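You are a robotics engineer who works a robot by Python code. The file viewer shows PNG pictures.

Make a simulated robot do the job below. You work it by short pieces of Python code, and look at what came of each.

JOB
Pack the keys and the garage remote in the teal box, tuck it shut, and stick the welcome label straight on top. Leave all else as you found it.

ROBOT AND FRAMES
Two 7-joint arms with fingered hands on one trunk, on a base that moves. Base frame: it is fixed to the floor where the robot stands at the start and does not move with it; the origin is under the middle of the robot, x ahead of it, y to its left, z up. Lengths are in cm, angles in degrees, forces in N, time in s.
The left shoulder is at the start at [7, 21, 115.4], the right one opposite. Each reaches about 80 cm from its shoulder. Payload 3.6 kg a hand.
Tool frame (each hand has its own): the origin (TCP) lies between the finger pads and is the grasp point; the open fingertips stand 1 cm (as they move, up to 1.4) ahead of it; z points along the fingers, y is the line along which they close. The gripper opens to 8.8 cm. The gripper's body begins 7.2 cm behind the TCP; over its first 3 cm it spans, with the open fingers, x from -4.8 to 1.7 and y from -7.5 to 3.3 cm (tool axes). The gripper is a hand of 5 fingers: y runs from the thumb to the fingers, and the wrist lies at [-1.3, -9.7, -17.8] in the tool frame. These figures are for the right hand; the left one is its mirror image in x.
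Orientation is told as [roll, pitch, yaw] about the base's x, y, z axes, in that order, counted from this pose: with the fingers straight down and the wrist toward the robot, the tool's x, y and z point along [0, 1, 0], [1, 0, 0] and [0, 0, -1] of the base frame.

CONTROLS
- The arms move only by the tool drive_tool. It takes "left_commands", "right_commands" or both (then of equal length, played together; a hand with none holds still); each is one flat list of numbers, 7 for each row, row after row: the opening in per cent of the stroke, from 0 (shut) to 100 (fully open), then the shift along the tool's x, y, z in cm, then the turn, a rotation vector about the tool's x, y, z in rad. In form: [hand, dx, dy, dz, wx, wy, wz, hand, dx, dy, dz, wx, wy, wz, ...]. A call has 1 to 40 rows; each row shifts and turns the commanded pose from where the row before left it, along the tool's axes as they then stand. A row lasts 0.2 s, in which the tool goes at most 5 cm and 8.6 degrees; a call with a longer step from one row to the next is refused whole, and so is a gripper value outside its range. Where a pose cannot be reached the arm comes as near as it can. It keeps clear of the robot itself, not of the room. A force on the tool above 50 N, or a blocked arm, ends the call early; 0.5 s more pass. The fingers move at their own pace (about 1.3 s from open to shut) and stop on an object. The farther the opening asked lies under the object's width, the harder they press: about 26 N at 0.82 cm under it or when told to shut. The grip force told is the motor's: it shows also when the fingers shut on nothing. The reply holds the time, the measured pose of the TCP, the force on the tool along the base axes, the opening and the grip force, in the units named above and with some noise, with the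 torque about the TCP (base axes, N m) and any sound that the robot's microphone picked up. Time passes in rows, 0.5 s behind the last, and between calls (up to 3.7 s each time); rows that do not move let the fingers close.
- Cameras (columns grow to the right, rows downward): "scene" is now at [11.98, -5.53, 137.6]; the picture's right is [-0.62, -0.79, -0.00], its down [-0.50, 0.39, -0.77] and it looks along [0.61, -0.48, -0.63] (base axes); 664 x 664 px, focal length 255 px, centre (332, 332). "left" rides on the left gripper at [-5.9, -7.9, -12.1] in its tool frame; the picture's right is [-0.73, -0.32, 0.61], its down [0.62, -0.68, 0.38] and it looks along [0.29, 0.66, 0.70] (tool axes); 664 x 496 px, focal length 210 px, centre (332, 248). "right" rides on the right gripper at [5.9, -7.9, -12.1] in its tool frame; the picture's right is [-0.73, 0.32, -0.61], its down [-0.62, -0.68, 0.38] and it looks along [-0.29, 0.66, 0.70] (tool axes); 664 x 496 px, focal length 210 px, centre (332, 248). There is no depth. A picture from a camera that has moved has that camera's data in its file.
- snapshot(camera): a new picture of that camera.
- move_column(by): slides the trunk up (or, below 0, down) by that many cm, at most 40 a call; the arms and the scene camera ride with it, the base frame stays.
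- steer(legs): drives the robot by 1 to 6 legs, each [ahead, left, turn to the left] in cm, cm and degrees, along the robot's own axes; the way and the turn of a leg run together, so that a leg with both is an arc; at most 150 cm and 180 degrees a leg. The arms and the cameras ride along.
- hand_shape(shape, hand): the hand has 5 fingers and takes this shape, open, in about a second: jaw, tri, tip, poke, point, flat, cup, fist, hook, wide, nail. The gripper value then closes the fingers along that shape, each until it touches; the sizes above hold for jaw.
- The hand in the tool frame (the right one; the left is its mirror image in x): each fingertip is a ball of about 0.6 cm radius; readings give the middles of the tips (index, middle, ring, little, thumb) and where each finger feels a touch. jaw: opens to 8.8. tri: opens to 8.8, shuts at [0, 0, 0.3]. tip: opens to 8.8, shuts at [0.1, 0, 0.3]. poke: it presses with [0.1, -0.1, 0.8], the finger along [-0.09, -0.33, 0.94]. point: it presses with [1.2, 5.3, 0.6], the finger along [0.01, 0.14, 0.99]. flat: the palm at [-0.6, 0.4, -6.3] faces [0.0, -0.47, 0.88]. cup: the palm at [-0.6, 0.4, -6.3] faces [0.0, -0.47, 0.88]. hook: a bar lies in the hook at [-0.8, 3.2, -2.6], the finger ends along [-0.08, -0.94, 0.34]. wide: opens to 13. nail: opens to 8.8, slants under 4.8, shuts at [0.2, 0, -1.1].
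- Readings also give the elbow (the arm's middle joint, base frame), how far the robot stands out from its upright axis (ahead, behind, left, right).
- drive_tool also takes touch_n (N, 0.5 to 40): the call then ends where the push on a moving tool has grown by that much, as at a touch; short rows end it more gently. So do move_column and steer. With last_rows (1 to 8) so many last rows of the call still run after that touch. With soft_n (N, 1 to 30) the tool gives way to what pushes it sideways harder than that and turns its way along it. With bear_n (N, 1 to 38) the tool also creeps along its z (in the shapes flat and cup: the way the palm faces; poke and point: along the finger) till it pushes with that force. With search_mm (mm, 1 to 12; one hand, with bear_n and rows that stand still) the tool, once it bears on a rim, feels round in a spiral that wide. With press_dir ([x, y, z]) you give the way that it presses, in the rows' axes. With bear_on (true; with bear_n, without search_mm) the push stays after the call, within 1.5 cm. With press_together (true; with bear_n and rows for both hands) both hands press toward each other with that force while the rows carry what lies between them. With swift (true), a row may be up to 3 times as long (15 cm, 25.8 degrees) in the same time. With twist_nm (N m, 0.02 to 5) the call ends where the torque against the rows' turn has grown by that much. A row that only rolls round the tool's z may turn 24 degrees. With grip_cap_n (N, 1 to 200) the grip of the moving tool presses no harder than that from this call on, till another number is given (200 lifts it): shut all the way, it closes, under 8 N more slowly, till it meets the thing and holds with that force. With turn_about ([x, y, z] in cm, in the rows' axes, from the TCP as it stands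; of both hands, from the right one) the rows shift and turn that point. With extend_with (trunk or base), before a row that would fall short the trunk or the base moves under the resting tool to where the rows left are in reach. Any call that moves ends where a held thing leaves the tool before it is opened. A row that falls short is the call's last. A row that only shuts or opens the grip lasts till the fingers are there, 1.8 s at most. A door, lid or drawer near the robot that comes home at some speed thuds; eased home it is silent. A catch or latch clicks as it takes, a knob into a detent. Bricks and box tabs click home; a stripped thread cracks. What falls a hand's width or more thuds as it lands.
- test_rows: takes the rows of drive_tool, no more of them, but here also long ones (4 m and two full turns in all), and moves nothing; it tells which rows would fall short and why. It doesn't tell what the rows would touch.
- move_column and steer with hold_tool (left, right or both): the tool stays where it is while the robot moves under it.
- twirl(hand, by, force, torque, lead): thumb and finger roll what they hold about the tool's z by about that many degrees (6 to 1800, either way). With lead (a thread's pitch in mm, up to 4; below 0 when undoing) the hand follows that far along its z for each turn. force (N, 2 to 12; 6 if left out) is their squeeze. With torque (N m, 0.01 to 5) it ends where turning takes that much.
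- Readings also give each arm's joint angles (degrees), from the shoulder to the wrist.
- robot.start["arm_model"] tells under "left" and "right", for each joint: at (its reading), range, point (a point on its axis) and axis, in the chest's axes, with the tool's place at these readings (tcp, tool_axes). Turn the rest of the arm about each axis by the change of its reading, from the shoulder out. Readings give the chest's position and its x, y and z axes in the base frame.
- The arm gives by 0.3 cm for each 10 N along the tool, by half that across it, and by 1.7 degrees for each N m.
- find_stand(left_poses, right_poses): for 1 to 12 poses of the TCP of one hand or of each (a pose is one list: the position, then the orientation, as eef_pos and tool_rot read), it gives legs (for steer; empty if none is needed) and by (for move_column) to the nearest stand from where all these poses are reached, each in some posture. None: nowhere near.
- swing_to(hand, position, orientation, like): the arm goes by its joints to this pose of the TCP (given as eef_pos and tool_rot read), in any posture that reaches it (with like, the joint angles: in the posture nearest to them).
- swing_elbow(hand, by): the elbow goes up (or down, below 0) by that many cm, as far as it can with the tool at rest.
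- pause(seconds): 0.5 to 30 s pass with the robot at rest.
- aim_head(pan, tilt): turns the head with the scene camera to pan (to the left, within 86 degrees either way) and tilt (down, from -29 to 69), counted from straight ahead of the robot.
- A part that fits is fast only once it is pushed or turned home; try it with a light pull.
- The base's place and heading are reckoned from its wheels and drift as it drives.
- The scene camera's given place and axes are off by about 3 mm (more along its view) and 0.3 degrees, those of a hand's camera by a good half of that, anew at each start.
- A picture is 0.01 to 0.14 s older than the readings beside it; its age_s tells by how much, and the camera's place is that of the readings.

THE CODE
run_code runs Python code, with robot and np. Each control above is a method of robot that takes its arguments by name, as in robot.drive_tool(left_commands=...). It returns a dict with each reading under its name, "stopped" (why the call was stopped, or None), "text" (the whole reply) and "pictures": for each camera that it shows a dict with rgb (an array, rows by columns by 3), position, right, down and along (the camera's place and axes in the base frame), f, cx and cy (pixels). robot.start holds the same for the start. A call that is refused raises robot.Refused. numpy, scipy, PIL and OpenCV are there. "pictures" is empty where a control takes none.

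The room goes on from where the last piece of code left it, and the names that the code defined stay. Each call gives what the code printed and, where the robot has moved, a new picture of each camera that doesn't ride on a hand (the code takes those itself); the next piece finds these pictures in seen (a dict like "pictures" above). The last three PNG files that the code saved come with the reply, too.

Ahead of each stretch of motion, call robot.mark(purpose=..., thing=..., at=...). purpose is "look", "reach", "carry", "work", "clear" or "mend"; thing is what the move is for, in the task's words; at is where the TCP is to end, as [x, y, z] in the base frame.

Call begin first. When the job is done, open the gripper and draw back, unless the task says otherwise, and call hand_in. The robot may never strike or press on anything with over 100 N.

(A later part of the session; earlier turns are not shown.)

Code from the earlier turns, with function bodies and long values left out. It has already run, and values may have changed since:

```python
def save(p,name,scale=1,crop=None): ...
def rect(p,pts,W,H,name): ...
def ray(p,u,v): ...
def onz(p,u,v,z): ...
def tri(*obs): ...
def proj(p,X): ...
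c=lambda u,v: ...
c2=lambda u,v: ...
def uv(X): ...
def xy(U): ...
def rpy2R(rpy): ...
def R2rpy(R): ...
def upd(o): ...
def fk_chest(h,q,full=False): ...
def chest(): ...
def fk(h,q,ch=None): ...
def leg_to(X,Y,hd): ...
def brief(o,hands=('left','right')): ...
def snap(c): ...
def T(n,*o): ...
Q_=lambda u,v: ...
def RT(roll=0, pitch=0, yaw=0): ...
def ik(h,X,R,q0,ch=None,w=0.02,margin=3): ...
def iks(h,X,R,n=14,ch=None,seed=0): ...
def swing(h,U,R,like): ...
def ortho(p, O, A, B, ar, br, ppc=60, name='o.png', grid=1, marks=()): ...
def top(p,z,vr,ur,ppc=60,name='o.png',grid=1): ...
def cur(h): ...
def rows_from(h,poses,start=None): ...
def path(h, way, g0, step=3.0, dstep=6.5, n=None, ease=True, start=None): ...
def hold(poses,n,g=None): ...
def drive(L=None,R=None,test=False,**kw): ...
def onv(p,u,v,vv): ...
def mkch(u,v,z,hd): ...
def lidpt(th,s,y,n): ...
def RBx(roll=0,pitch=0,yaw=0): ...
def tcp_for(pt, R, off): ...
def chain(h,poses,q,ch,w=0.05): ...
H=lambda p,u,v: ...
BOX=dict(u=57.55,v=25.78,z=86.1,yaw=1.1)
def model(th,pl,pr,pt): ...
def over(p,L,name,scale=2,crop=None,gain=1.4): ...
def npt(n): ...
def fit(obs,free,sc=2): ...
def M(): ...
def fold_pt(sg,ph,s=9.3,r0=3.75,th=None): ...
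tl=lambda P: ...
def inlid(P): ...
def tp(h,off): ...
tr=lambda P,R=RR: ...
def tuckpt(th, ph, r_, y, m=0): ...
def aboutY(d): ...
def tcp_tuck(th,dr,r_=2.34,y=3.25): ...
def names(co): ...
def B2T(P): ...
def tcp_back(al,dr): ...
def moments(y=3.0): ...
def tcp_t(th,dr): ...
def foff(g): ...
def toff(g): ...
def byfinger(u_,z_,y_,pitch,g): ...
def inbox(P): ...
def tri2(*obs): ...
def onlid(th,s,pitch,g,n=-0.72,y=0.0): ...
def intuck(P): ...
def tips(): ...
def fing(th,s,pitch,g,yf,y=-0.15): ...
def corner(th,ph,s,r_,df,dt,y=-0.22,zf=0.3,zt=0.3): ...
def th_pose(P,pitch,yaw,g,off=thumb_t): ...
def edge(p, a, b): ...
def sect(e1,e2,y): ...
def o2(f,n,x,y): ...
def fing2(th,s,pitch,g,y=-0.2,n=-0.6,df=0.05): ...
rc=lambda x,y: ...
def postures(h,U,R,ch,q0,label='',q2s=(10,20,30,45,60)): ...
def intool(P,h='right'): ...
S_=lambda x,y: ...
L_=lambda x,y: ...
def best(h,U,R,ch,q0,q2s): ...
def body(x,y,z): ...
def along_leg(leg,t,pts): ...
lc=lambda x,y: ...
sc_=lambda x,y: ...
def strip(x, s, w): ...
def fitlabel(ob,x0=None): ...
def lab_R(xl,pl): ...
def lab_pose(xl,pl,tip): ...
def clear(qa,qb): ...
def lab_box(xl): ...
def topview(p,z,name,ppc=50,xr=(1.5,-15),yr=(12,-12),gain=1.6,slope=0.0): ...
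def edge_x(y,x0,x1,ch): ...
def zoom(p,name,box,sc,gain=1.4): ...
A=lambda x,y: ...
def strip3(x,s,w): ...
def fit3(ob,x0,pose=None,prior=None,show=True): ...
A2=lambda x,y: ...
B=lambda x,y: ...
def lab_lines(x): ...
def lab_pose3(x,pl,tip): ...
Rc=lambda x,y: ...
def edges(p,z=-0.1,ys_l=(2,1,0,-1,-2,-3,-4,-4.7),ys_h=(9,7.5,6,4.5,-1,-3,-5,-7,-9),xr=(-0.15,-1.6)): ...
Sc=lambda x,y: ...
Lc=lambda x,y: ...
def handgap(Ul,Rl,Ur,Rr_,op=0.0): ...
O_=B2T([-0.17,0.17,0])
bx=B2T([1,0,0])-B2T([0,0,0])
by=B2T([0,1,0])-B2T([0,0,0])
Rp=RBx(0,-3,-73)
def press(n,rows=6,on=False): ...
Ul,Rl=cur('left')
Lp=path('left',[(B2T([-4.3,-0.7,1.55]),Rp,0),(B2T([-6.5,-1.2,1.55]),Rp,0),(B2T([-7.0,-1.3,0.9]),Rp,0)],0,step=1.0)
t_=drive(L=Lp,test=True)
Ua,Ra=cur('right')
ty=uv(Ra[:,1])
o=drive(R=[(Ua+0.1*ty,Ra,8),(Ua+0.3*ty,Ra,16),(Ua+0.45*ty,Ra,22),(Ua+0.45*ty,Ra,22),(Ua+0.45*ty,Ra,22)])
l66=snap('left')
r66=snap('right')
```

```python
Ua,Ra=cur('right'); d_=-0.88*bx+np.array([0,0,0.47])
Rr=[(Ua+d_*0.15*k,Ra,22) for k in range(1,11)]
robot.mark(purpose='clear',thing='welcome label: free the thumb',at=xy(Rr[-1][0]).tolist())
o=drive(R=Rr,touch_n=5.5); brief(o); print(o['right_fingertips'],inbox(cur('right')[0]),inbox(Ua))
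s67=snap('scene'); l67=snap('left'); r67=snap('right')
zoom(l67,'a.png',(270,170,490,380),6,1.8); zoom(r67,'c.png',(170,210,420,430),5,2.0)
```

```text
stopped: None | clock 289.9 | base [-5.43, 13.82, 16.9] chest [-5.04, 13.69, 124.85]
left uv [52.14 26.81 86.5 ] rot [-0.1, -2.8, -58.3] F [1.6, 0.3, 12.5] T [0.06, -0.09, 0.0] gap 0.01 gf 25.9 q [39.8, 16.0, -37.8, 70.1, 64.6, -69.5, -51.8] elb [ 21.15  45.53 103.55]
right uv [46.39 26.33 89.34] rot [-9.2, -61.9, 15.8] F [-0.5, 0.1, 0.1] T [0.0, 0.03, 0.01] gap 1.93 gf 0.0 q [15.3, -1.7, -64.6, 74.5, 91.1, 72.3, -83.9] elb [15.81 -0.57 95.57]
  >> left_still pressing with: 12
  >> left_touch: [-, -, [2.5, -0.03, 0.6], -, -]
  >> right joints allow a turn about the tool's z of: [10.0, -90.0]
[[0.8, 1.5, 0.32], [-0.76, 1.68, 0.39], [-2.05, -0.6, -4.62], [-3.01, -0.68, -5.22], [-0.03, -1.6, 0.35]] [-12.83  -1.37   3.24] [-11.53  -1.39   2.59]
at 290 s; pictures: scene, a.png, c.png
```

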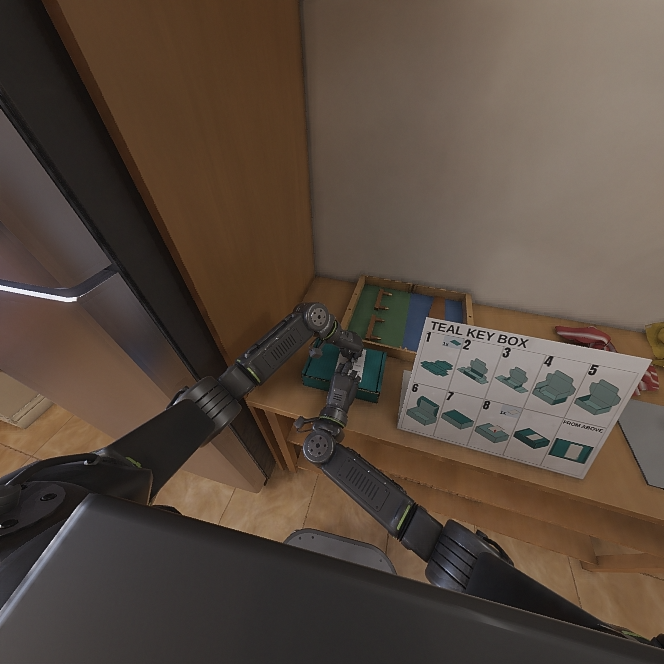

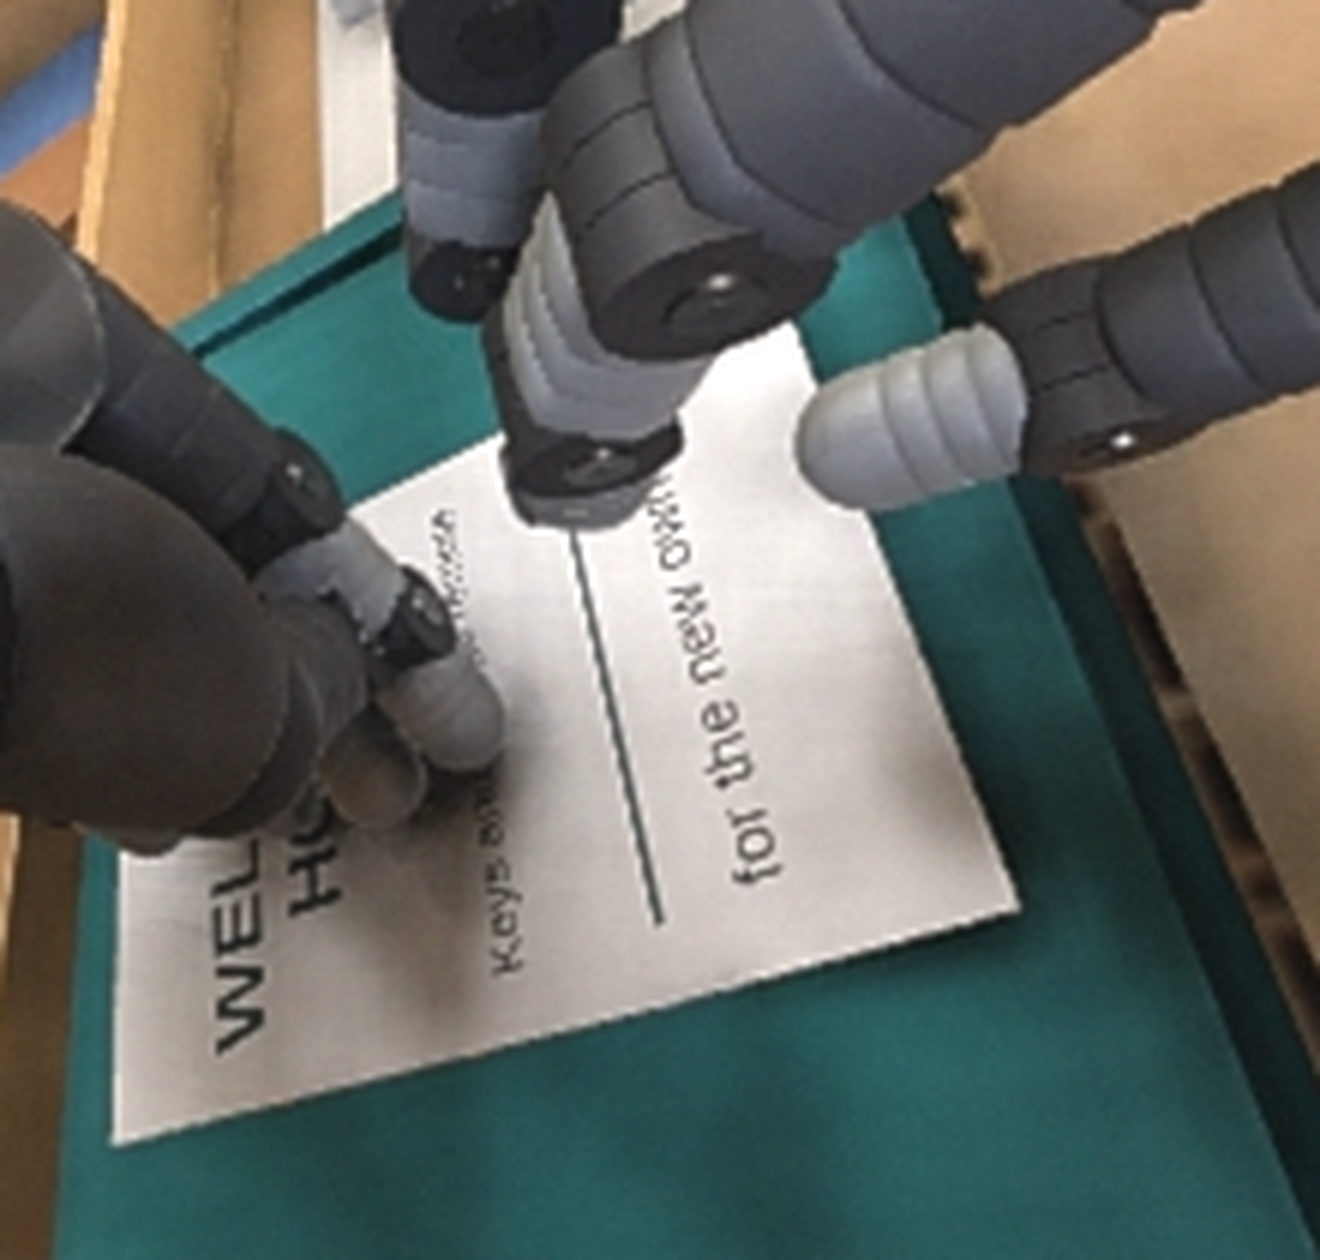

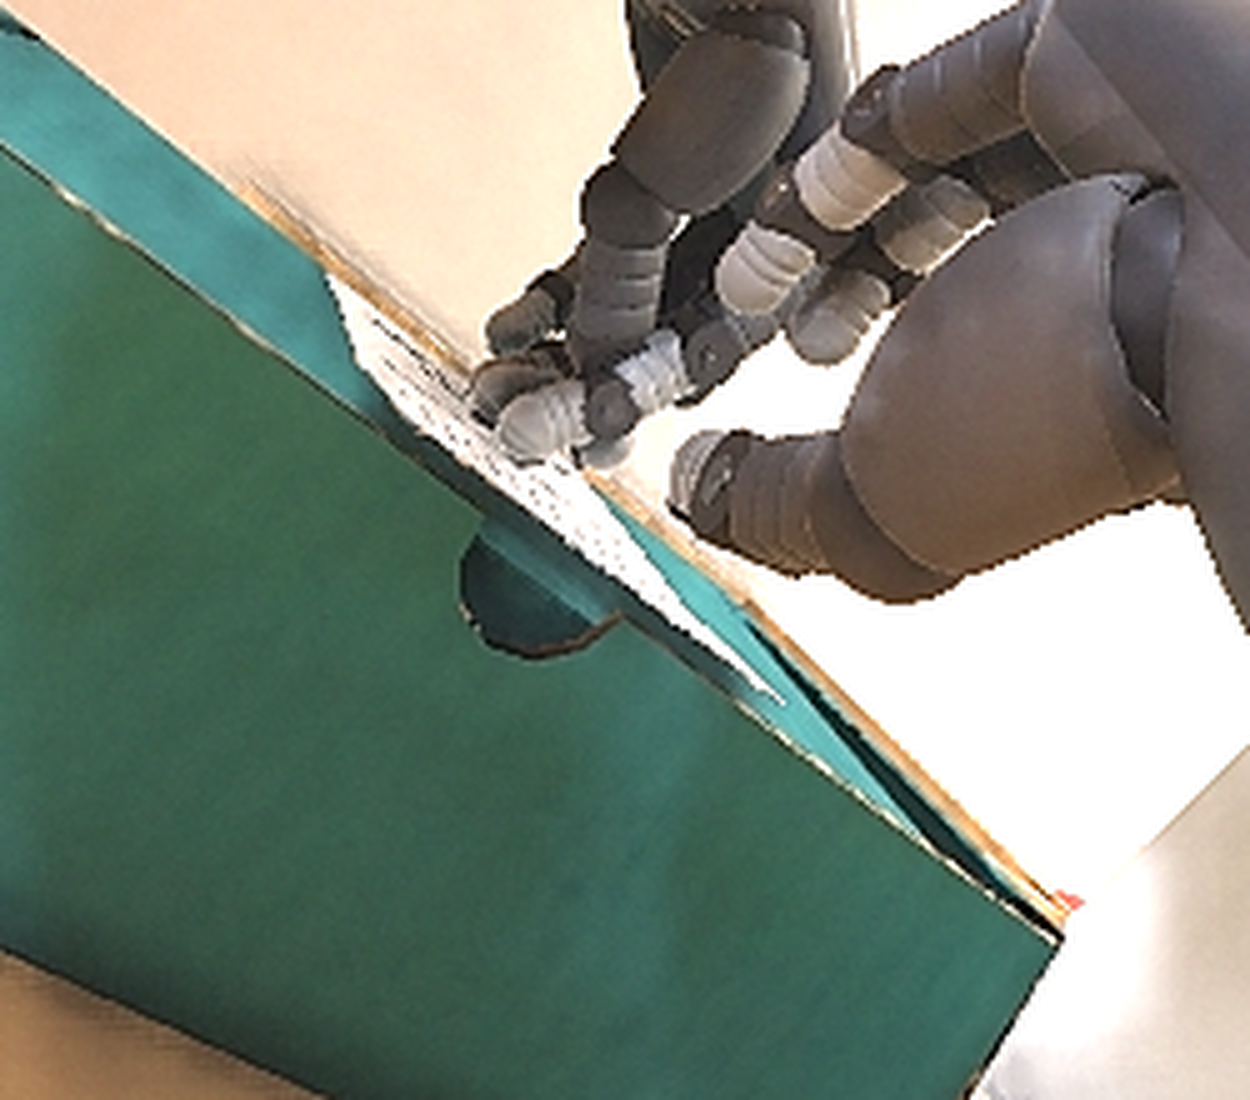

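```python
Ua,Ra=cur('right'); Ul,Rl=cur('left')
Ue=np.array([33.0,13.0,97.0]); Re=RT(0,-58,14)
Rr=path('right',[(Ua-2.5*bx+[0,-0.3,1.2],Ra,25),(Ua-7*bx+[0,-4.5,3.8],RT(0,-60,6),55),(Ue,Re,100)],22,step=2.2)
Rp=RBx(0,-2,-72)
Lq=path('left',[(B2T([-7.5,-1.45,1.5]),Rp,0),(B2T([-10.3,-1.7,1.7]),Rp,0),(B2T([-10.9,-1.75,0.8]),Rp,0)],0,step=0.9)
n0=max(len(Rr)-len(Lq),4); Lp=[(Ul,Rl,0)]*n0+Lq
print(len(Rr),len(Lp),[handgap(a[0],a[1],b[0],b[1],b[2]*0.043)[0] for a,b in zip(Lp,hold(Rr,max(0,len(Lp)-len(Rr))))])
t_=drive(L=Lp,R=Rr,test=True); print(t_['text'])
if 'every row' in t_['text']:
    robot.mark(purpose='work',thing='welcome label: press its near third down',at=xy(Lp[-1][0]).tolist())
    o=drive(L=Lp,R=Rr,grip_cap_n=None) if False else drive(L=Lp,R=Rr); brief(o)
    o=press(11,10); brief(o,['left']); print(inbox(cur('left')[0]),o['left_fingertips'])
    s68=snap('scene'); l68=snap('left'); r68=snap('right')
    save(l68,'a.png',2); topview(l68,-0.3,'b.png'); save(r68,'c.png',2)
```

```text
12 12 [np.float64(2.9), np.float64(3.8), np.float64(4.2), np.float64(5.6), np.float64(7.1), np.float64(8.3), np.float64(9.5), np.float64(10.6), np.float64(11.9), np.float64(13.3), np.float64(14.5), np.float64(15.2)]
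every row is in reach
left fingertips at the last pose, as now bent (base frame): [[42.7, 34.2, 86.4], [43.7, 34.8, 86.5], [45.4, 35.0, 86.5], [46.6, 35.5, 87.4], [44.1, 32.8, 87.1]]
right fingertips at the last pose, as now bent (base frame): [[31.3, 19.3, 98.2], [31.9, 17.9, 98.3], [27.6, 14.5, 99.0], [27.5, 13.4, 99.2], [30.1, 17.9, 95.6]]
stopped: None | clock 292.8 | base [-5.43, 13.82, 16.9] chest [-4.95, 13.66, 124.95]
left uv [48.24 26.12 86.46] rot [-0.2, -2.0, -57.8] F [1.2, -0.5, 2.6] T [0.03, -0.06, 0.0] gap 0.01 gf 25.6 q [34.4, 20.8, -40.0, 83.0, 62.6, -69.2, -43.6] elb [ 18.53  47.33 101.81]
right uv [33.28 12.75 97.03] rot [0.0, -57.6, 23.5] F [-0.1, 0.2, -0.2] T [0.0, 0.0, -0.01] gap 8.1 gf 0.0 q [-7.7, 36.1, -63.5, 131.2, 95.5, 62.6, -93.5] elb [  6.38 -21.9   98.51]
  >> left_touch: [-, -, [2.59, 0.08, 0.54], -, -]
  >> left joints allow a turn about the tool's z of: [60.0, -80.0]
  >> right joints allow a turn about the tool's z of: [80.0, -70.0]
stopped: None | clock 295.3 | base [-5.43, 13.82, 16.9] chest [-5.08, 13.65, 124.98]
left uv [48.33 25.98 86.44] rot [0.0, -2.0, -57.8] F [-0.4, -0.3, 10.1] T [0.12, -0.12, -0.02] gap 0.01 gf 26.3 q [34.4, 20.7, -40.0, 82.6, 62.6, -68.9, -44.0] elb [ 18.36  47.53 102.08]
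  >> left_mean force: [1.0, -0.55, 9.38]
  >> left_touch: [-, -, [2.35, 0.02, 0.54], -, -]
  >> right_mean force: [0.02, 0.04, -0.23]
  >> left joints allow a turn about the tool's z of: [60.0, -80.0]
[-10.93  -1.89   0.34] [[-0.44, -0.62, -0.01], [0.74, -0.59, -0.1], [2.27, 0.18, -0.11], [3.65, 0.39, -0.99], [0.05, 1.29, -0.57]]
at 297 s; pictures: scene, a.png, b.png, c.png
```

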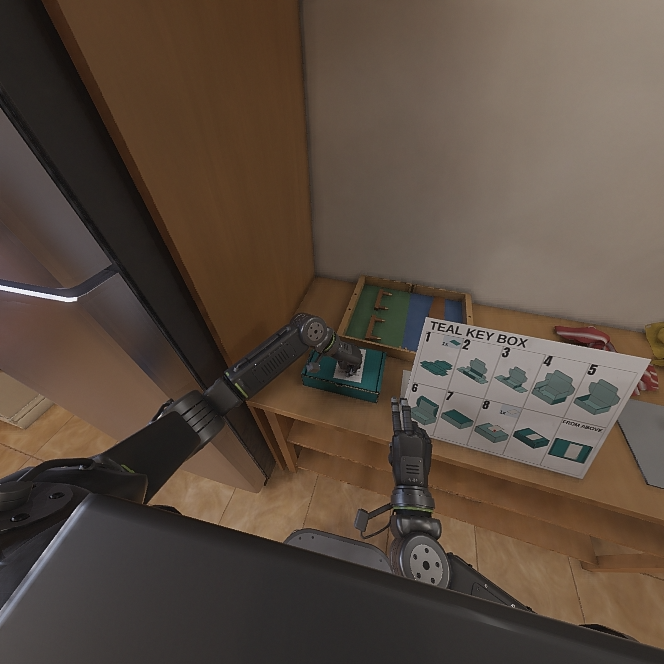

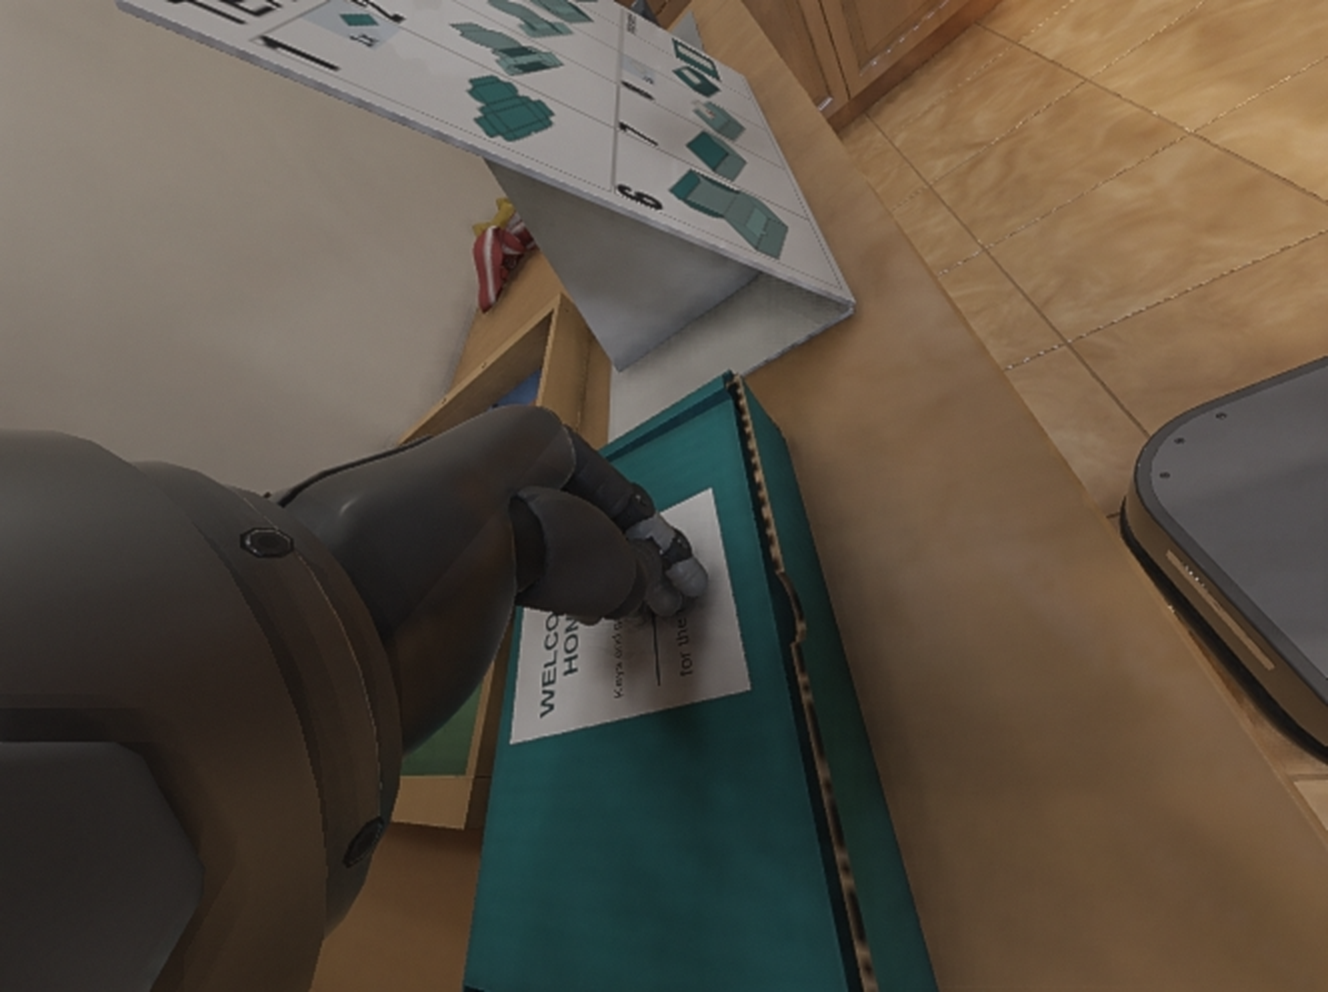

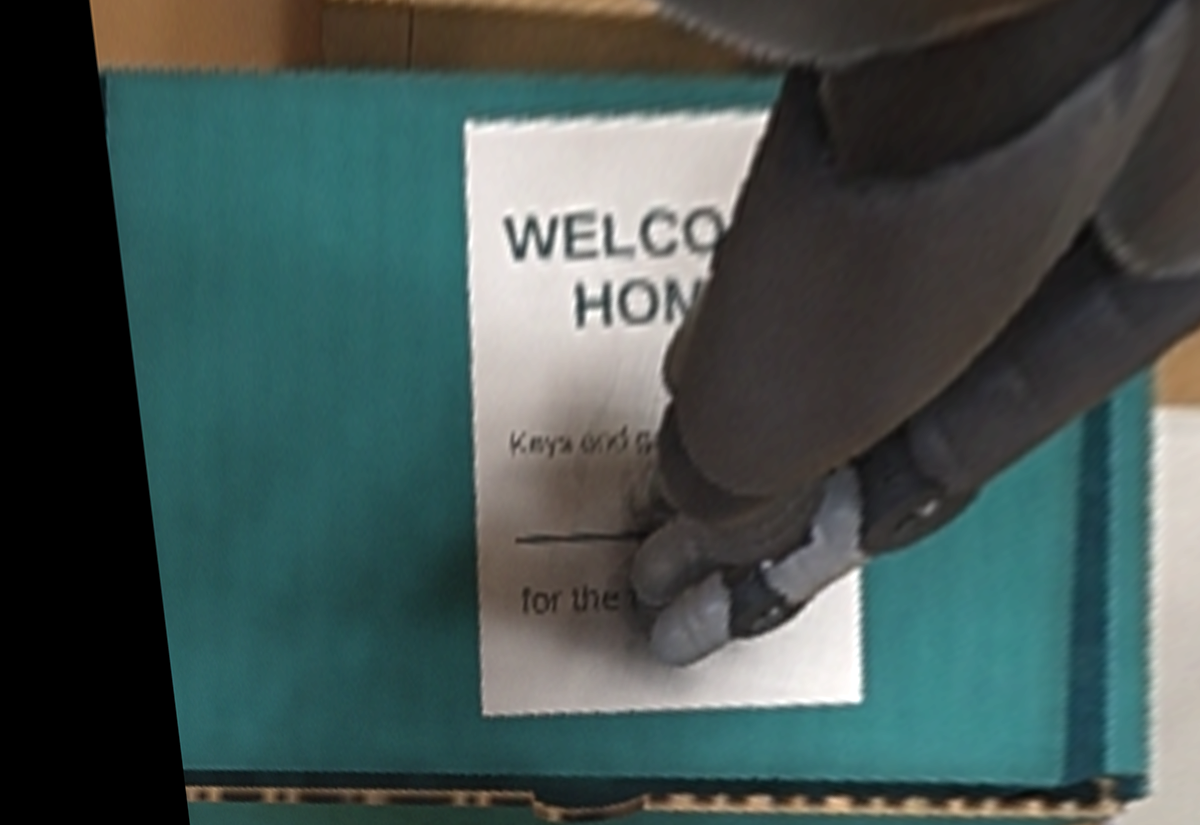

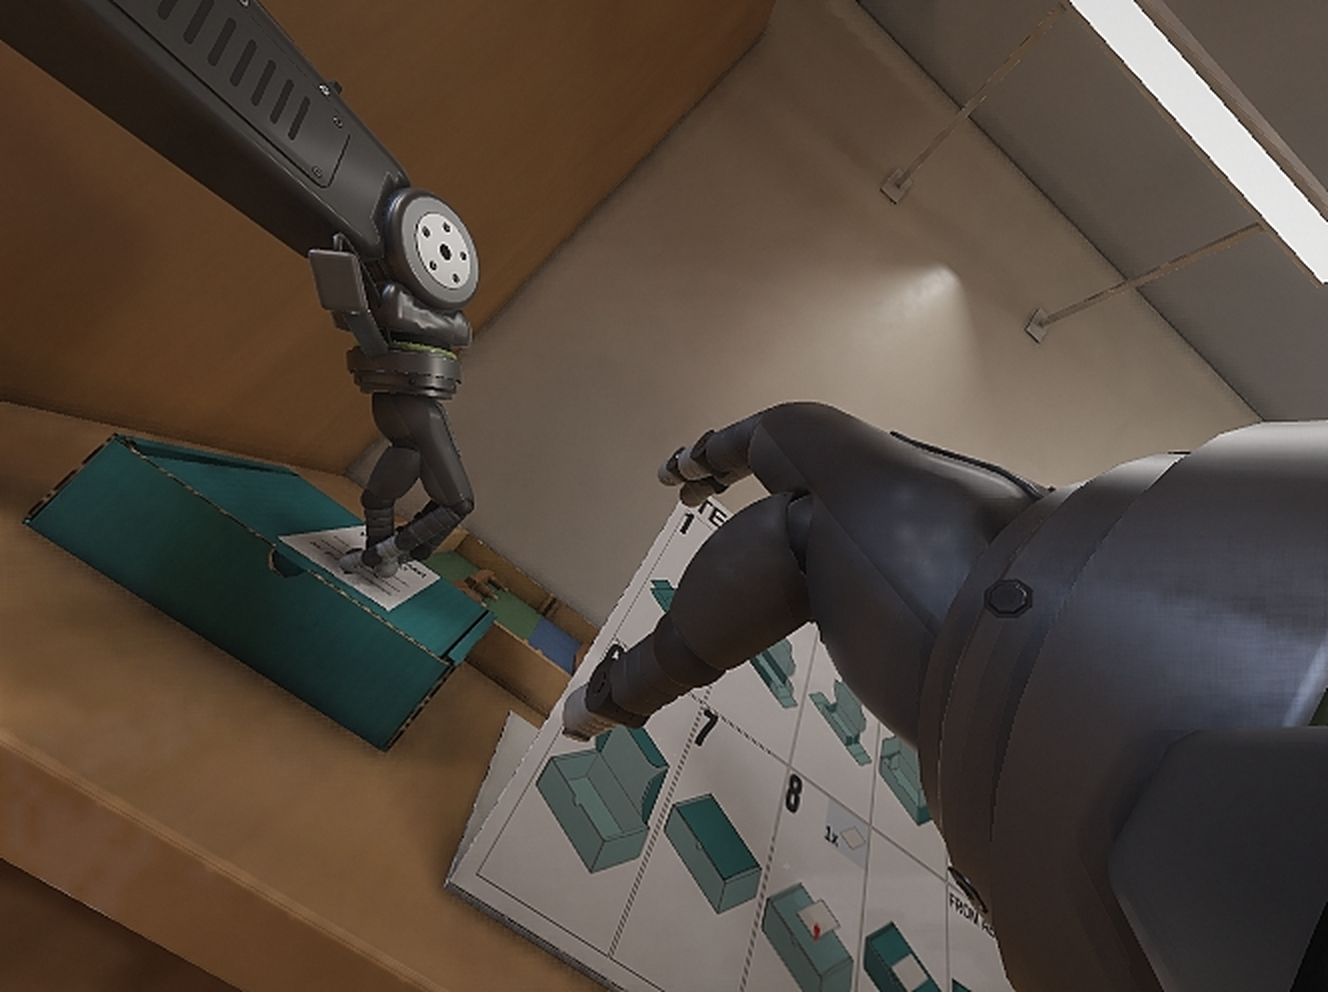

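```python
Rp=RBx(0,0,-72); G=48
def pressg(n,g,rows):
    Ua,Ra=cur('left'); dn=(Ra.T@np.array([0,0,-1.])).tolist()
    return drive(L=[(Ua,Ra,g)]*rows,bear_n=n,press_dir=dn)
Ul,Rl=cur('left')
Lp=[(Ul+[0,0,0.5],Rl,0),(Ul+[0,0,1.2],Rl,0),(B2T([-10.9,-1.6,1.9]),Rp,25),(B2T([-10.9,-1.45,1.9]),Rp,G),(B2T([-10.9,-1.4,1.6]),Rp,G),(B2T([-10.9,-1.4,1.15]),Rp,G),(B2T([-10.9,-1.4,0.85]),Rp,G)]
t_=drive(L=Lp,test=True); print(t_['text'])
if 'every row' in t_['text']:
    robot.mark(purpose='work',thing='welcome label: press its sides down',at=xy(Lp[-1][0]).tolist())
    o=drive(L=Lp); o=pressg(11,G,8); brief(o,['left']); print(inbox(cur('left')[0]),o['left_fingertips'])
    s69=snap('scene'); l69=snap('left'); r69=snap('right')
    save(l69,'a.png',2); zoom(r69,'c.png',(0,190,290,390),4,1.6)
```

```text
every row is in reach
left fingertips at the last pose, as now bent (base frame): [[42.6, 34.6, 86.4], [43.6, 35.2, 86.5], [45.3, 35.4, 86.5], [46.5, 35.9, 87.4], [44.0, 33.2, 87.0]]
stopped: None | clock 303.6 | base [-5.44, 13.82, 16.9] chest [-5.25, 13.72, 124.88]
left uv [48.38 26.61 86.63] rot [0.6, -0.7, -57.8] F [-2.0, 1.0, 11.8] T [-0.09, -0.39, 0.02] gap 1.51 gf 0.1 q [36.8, 23.0, -44.0, 82.9, 64.1, -67.3, -42.0] elb [ 19.11  48.76 102.83]
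  >> left_mean force: [-1.19, 0.32, 9.39]
  >> left_touch: [-, -, [2.58, 2.7, 0.71], -, -]
  >> right_mean force: [-0.28, 0.06, 0.04]
  >> left joints allow a turn about the tool's z of: [60.0, -80.0]
[-10.83  -1.26   0.53] [[-0.54, -0.18, -0.35], [0.91, 0.06, -0.72], [2.23, 2.69, -0.04], [3.61, 2.89, -0.99], [0.03, 0.81, -0.76]]
at 306 s; pictures: scene, a.png, c.png
```

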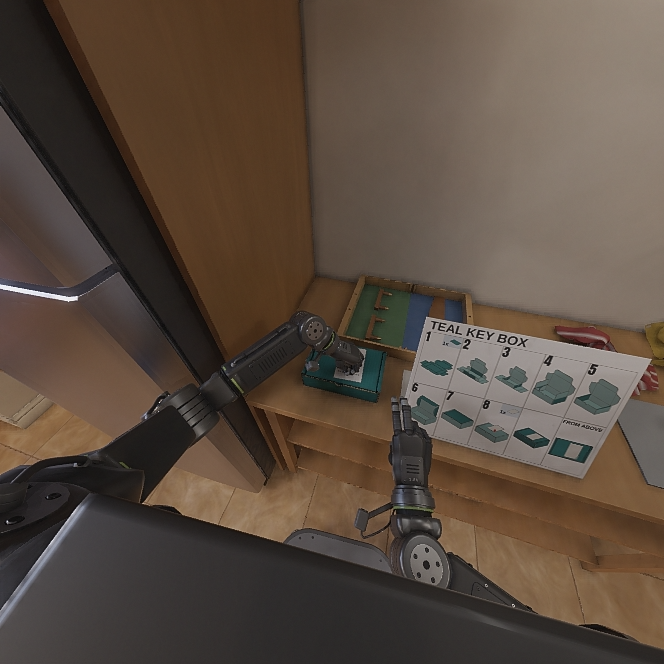

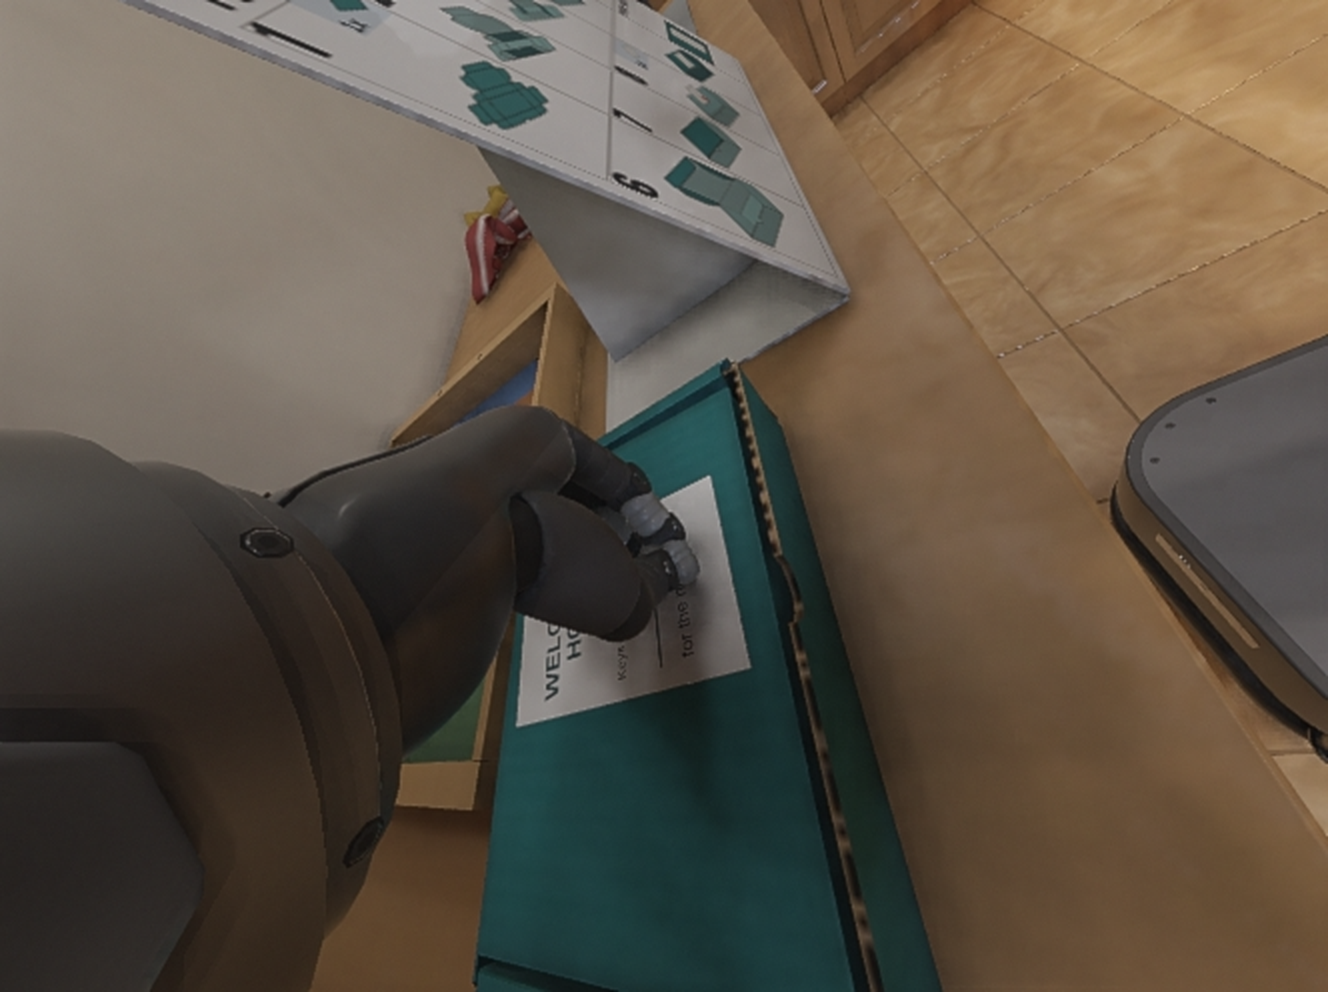

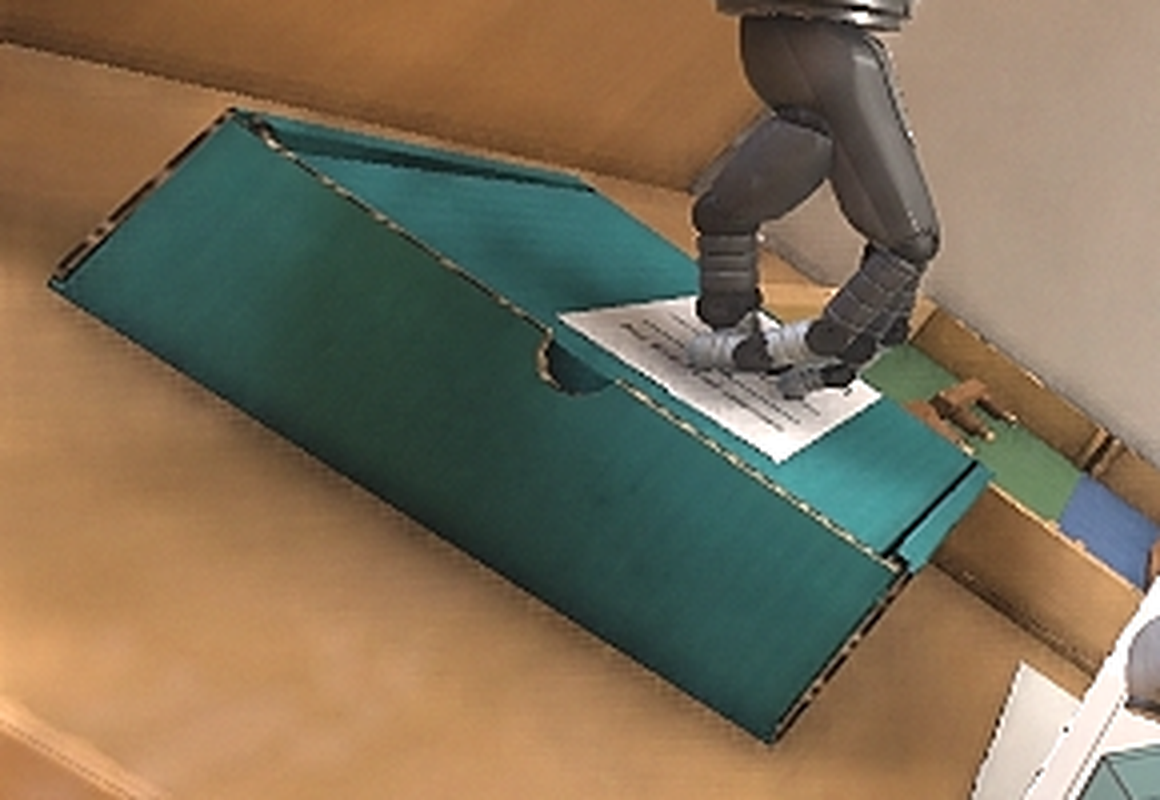

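```python
Ul,Rl=cur('left')
Lp=[(Ul+[0,0,0.6],Rl,G),(Ul+[0,0,1.5],Rl,70),(Ul+[0,0,2.3],Rl,100),(Ul+[0,0,2.6],Rl,100),(Ul+[0,0,2.6],Rl,100)]
robot.mark(purpose='mend',thing='left fingers: part them above the welcome label',at=xy(Lp[-1][0]).tolist())
o=drive(L=Lp); brief(o,['left']); print(inbox(cur('left')[0]),o['left_fingertips'])
s70=snap('scene'); l70=snap('left'); r70=snap('right')
save(l70,'a.png',2); zoom(r70,'c.png',(0,170,290,390),4,1.6)
```

```text
stopped: None | clock 307.7 | base [-5.43, 13.82, 16.9] chest [-4.88, 13.78, 124.88]
left uv [48.46 26.61 88.66] rot [-0.3, 0.0, -57.5] F [-0.6, 0.7, -0.1] T [0.01, 0.01, -0.03] gap 7.97 gf 0.1 q [40.4, 25.2, -47.2, 85.3, 66.7, -68.3, -37.8] elb [ 19.89  49.6  104.15]
  >> left joints allow a turn about the tool's z of: [60.0, -70.0]
[-10.75  -1.27   2.56] [[-0.47, 4.9, 0.14], [0.88, 4.99, 0.32], [2.23, 5.15, 0.03], [3.59, 4.83, -1.65], [0.04, -4.84, 0.11]]
at 310 s; pictures: scene, a.png, c.png
```

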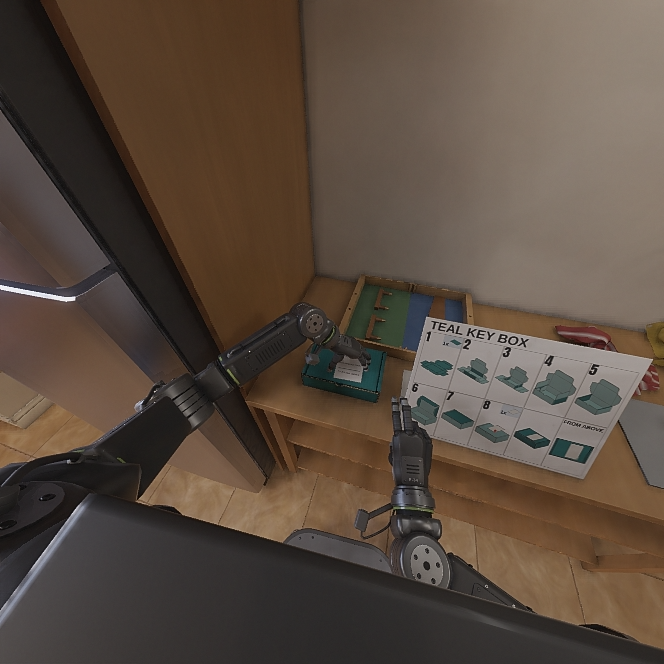

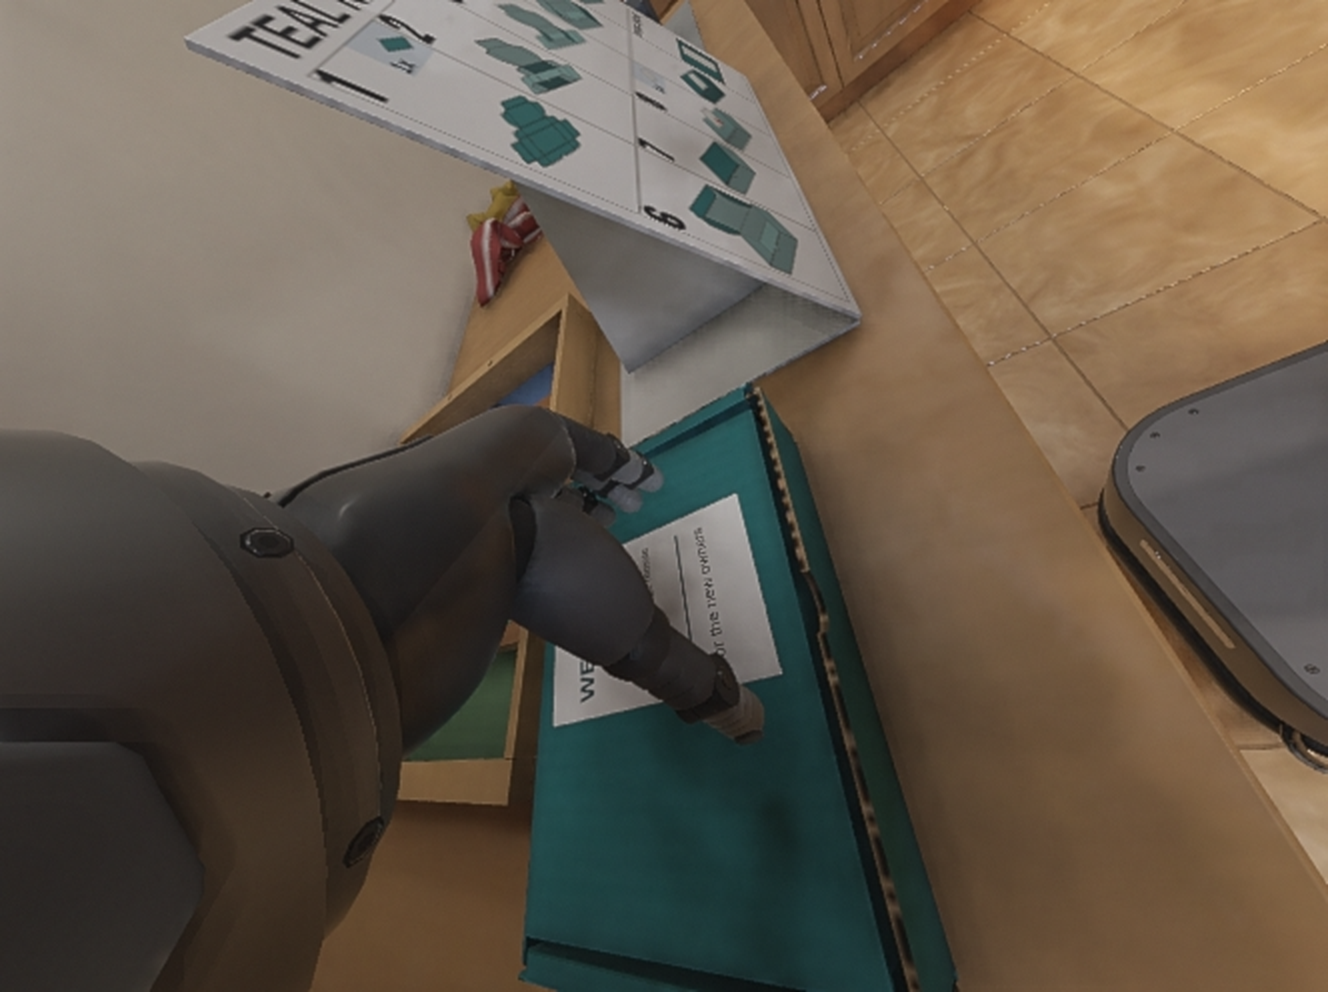

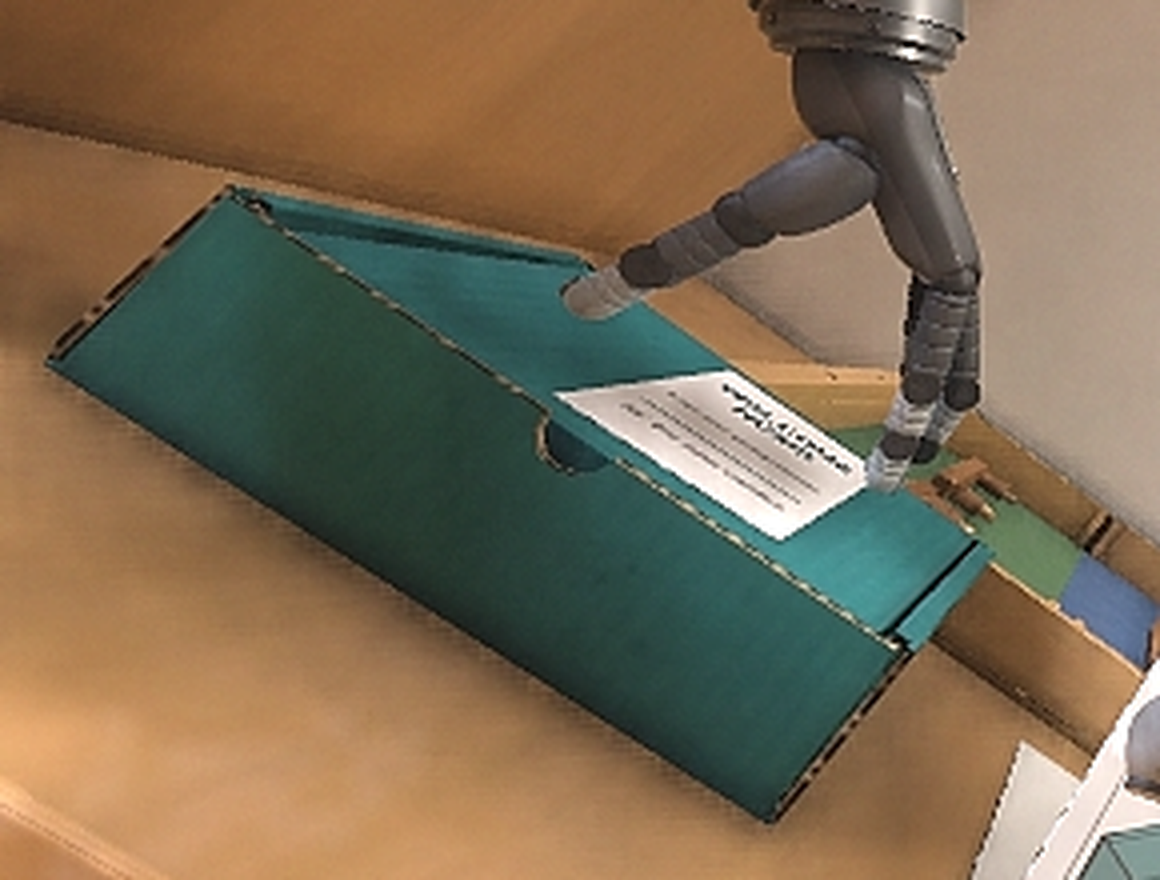

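```python
Rp=RBx(0,0,-72); G=48
def lp(x,y,z,g=G): return (B2T([x,y,z]),Rp,g)
steps=[[lp(-10.85,-1.3,2.3,80),lp(-10.95,-1.35,1.9,60),lp(-11.0,-1.4,1.5),lp(-11.0,-1.4,1.1),lp(-11.0,-1.4,0.8)],
       [lp(-11.0,-1.4,0.9),lp(-10.4,-1.4,1.5),lp(-9.1,-1.35,1.7),lp(-7.8,-1.3,1.55),lp(-7.25,-1.3,1.15),lp(-7.2,-1.3,0.9)],
       [lp(-7.2,-1.3,1.0),lp(-6.6,-1.3,1.6),lp(-5.3,-1.25,1.8),lp(-4.0,-1.2,1.65),lp(-3.45,-1.2,1.25),lp(-3.4,-1.2,1.0)]]
for i,Lp in enumerate(steps):
    t_=drive(L=Lp,test=True)
    if 'every row' not in t_['text']: print(t_['text']); break
    robot.mark(purpose='work',thing='welcome label: press its sides down',at=xy(Lp[-1][0]).tolist())
    o=drive(L=Lp)
    if o['stopped']: brief(o); break
    o=pressg(11,G,8); brief(o,['left']); print(inbox(cur('left')[0]),o['left_fingertips'])
    if o['stopped'] or o['left_finger_gap']<3: break
s71=snap('scene'); l71=snap('left'); r71=snap('right')
save(l71,'a.png',2); zoom(r71,'c.png',(0,170,290,390),4,1.6)
```

```text
stopped: None | clock 316.1 | base [-5.43, 13.82, 16.9] chest [-5.03, 13.68, 124.85]
left uv [48.17 26.48 86.77] rot [0.3, -0.5, -57.7] F [-1.3, -0.5, 11.1] T [-0.19, -0.25, -0.05] gap 4.28 gf 0.1 q [38.9, 24.5, -47.6, 83.4, 66.2, -65.6, -40.1] elb [ 19.48  49.11 103.56]
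  >> left_mean force: [-0.67, -0.48, 8.93]
  >> left_touch: [[-0.87, 2.87, 0.96], [1.08, 2.57, 0.89], -, -, -]
  >> right_mean force: [0.1, -0.04, 0.02]
  >> left joints allow a turn about the tool's z of: [60.0, -70.0]
[-11.05  -1.37   0.67] [[-0.52, 2.85, 0.25], [0.87, 2.61, 0.22], [2.33, 2.73, 0.05], [3.6, 2.93, -0.98], [-0.08, -2.84, 0.1]]
stopped: None | clock 320.8 | base [-5.43, 13.82, 16.9] chest [-5.08, 13.65, 124.84]
left uv [52.04 26.78 87.01] rot [-0.1, -0.2, -57.7] F [-3.3, -0.3, 11.4] T [-0.18, -0.22, -0.06] gap 4.24 gf 0.0 q [44.4, 19.5, -47.1, 70.8, 68.6, -66.4, -46.4] elb [ 22.43  47.34 105.07]
  >> left_mean force: [-3.6, -1.64, 10.77]
  >> left_touch: [-, [1.17, 2.44, 0.93], -, -, -]
  >> right_mean force: [0.01, 0.08, 0.08]
  >> left joints allow a turn about the tool's z of: [40.0, -80.0]
[-7.16 -1.41  0.91] [[-0.6, 2.73, 0.26], [0.92, 2.6, 0.34], [2.33, 2.73, 0.05], [3.6, 2.93, -0.98], [-0.08, -2.84, 0.1]]
stopped: None | clock 325.4 | base [-5.43, 13.82, 16.9] chest [-5.12, 13.56, 124.78]
left uv [56.   27.32 87.14] rot [0.4, 0.1, -57.3] F [-0.8, -2.8, 11.5] T [-0.16, -0.29, -0.07] gap 4.31 gf 0.1 q [50.2, 13.9, -46.4, 56.4, 70.2, -66.0, -53.5] elb [ 25.03  44.5  106.52]
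  >> left_mean force: [-1.92, -3.57, 11.1]
  >> left_touch: [-, [1.14, 2.56, 1.02], -, -, -]
  >> right_mean force: [-0.11, -0.08, 0.0]
  >> left joints allow a turn about the tool's z of: [20.0, -90.0]
[-3.18 -1.21  1.04] [[-0.47, 2.71, 0.3], [0.94, 2.68, 0.29], [2.33, 2.73, 0.05], [3.6, 2.93, -0.98], [-0.08, -2.84, 0.1]]
at 327 s; pictures: scene, a.png, c.png
```

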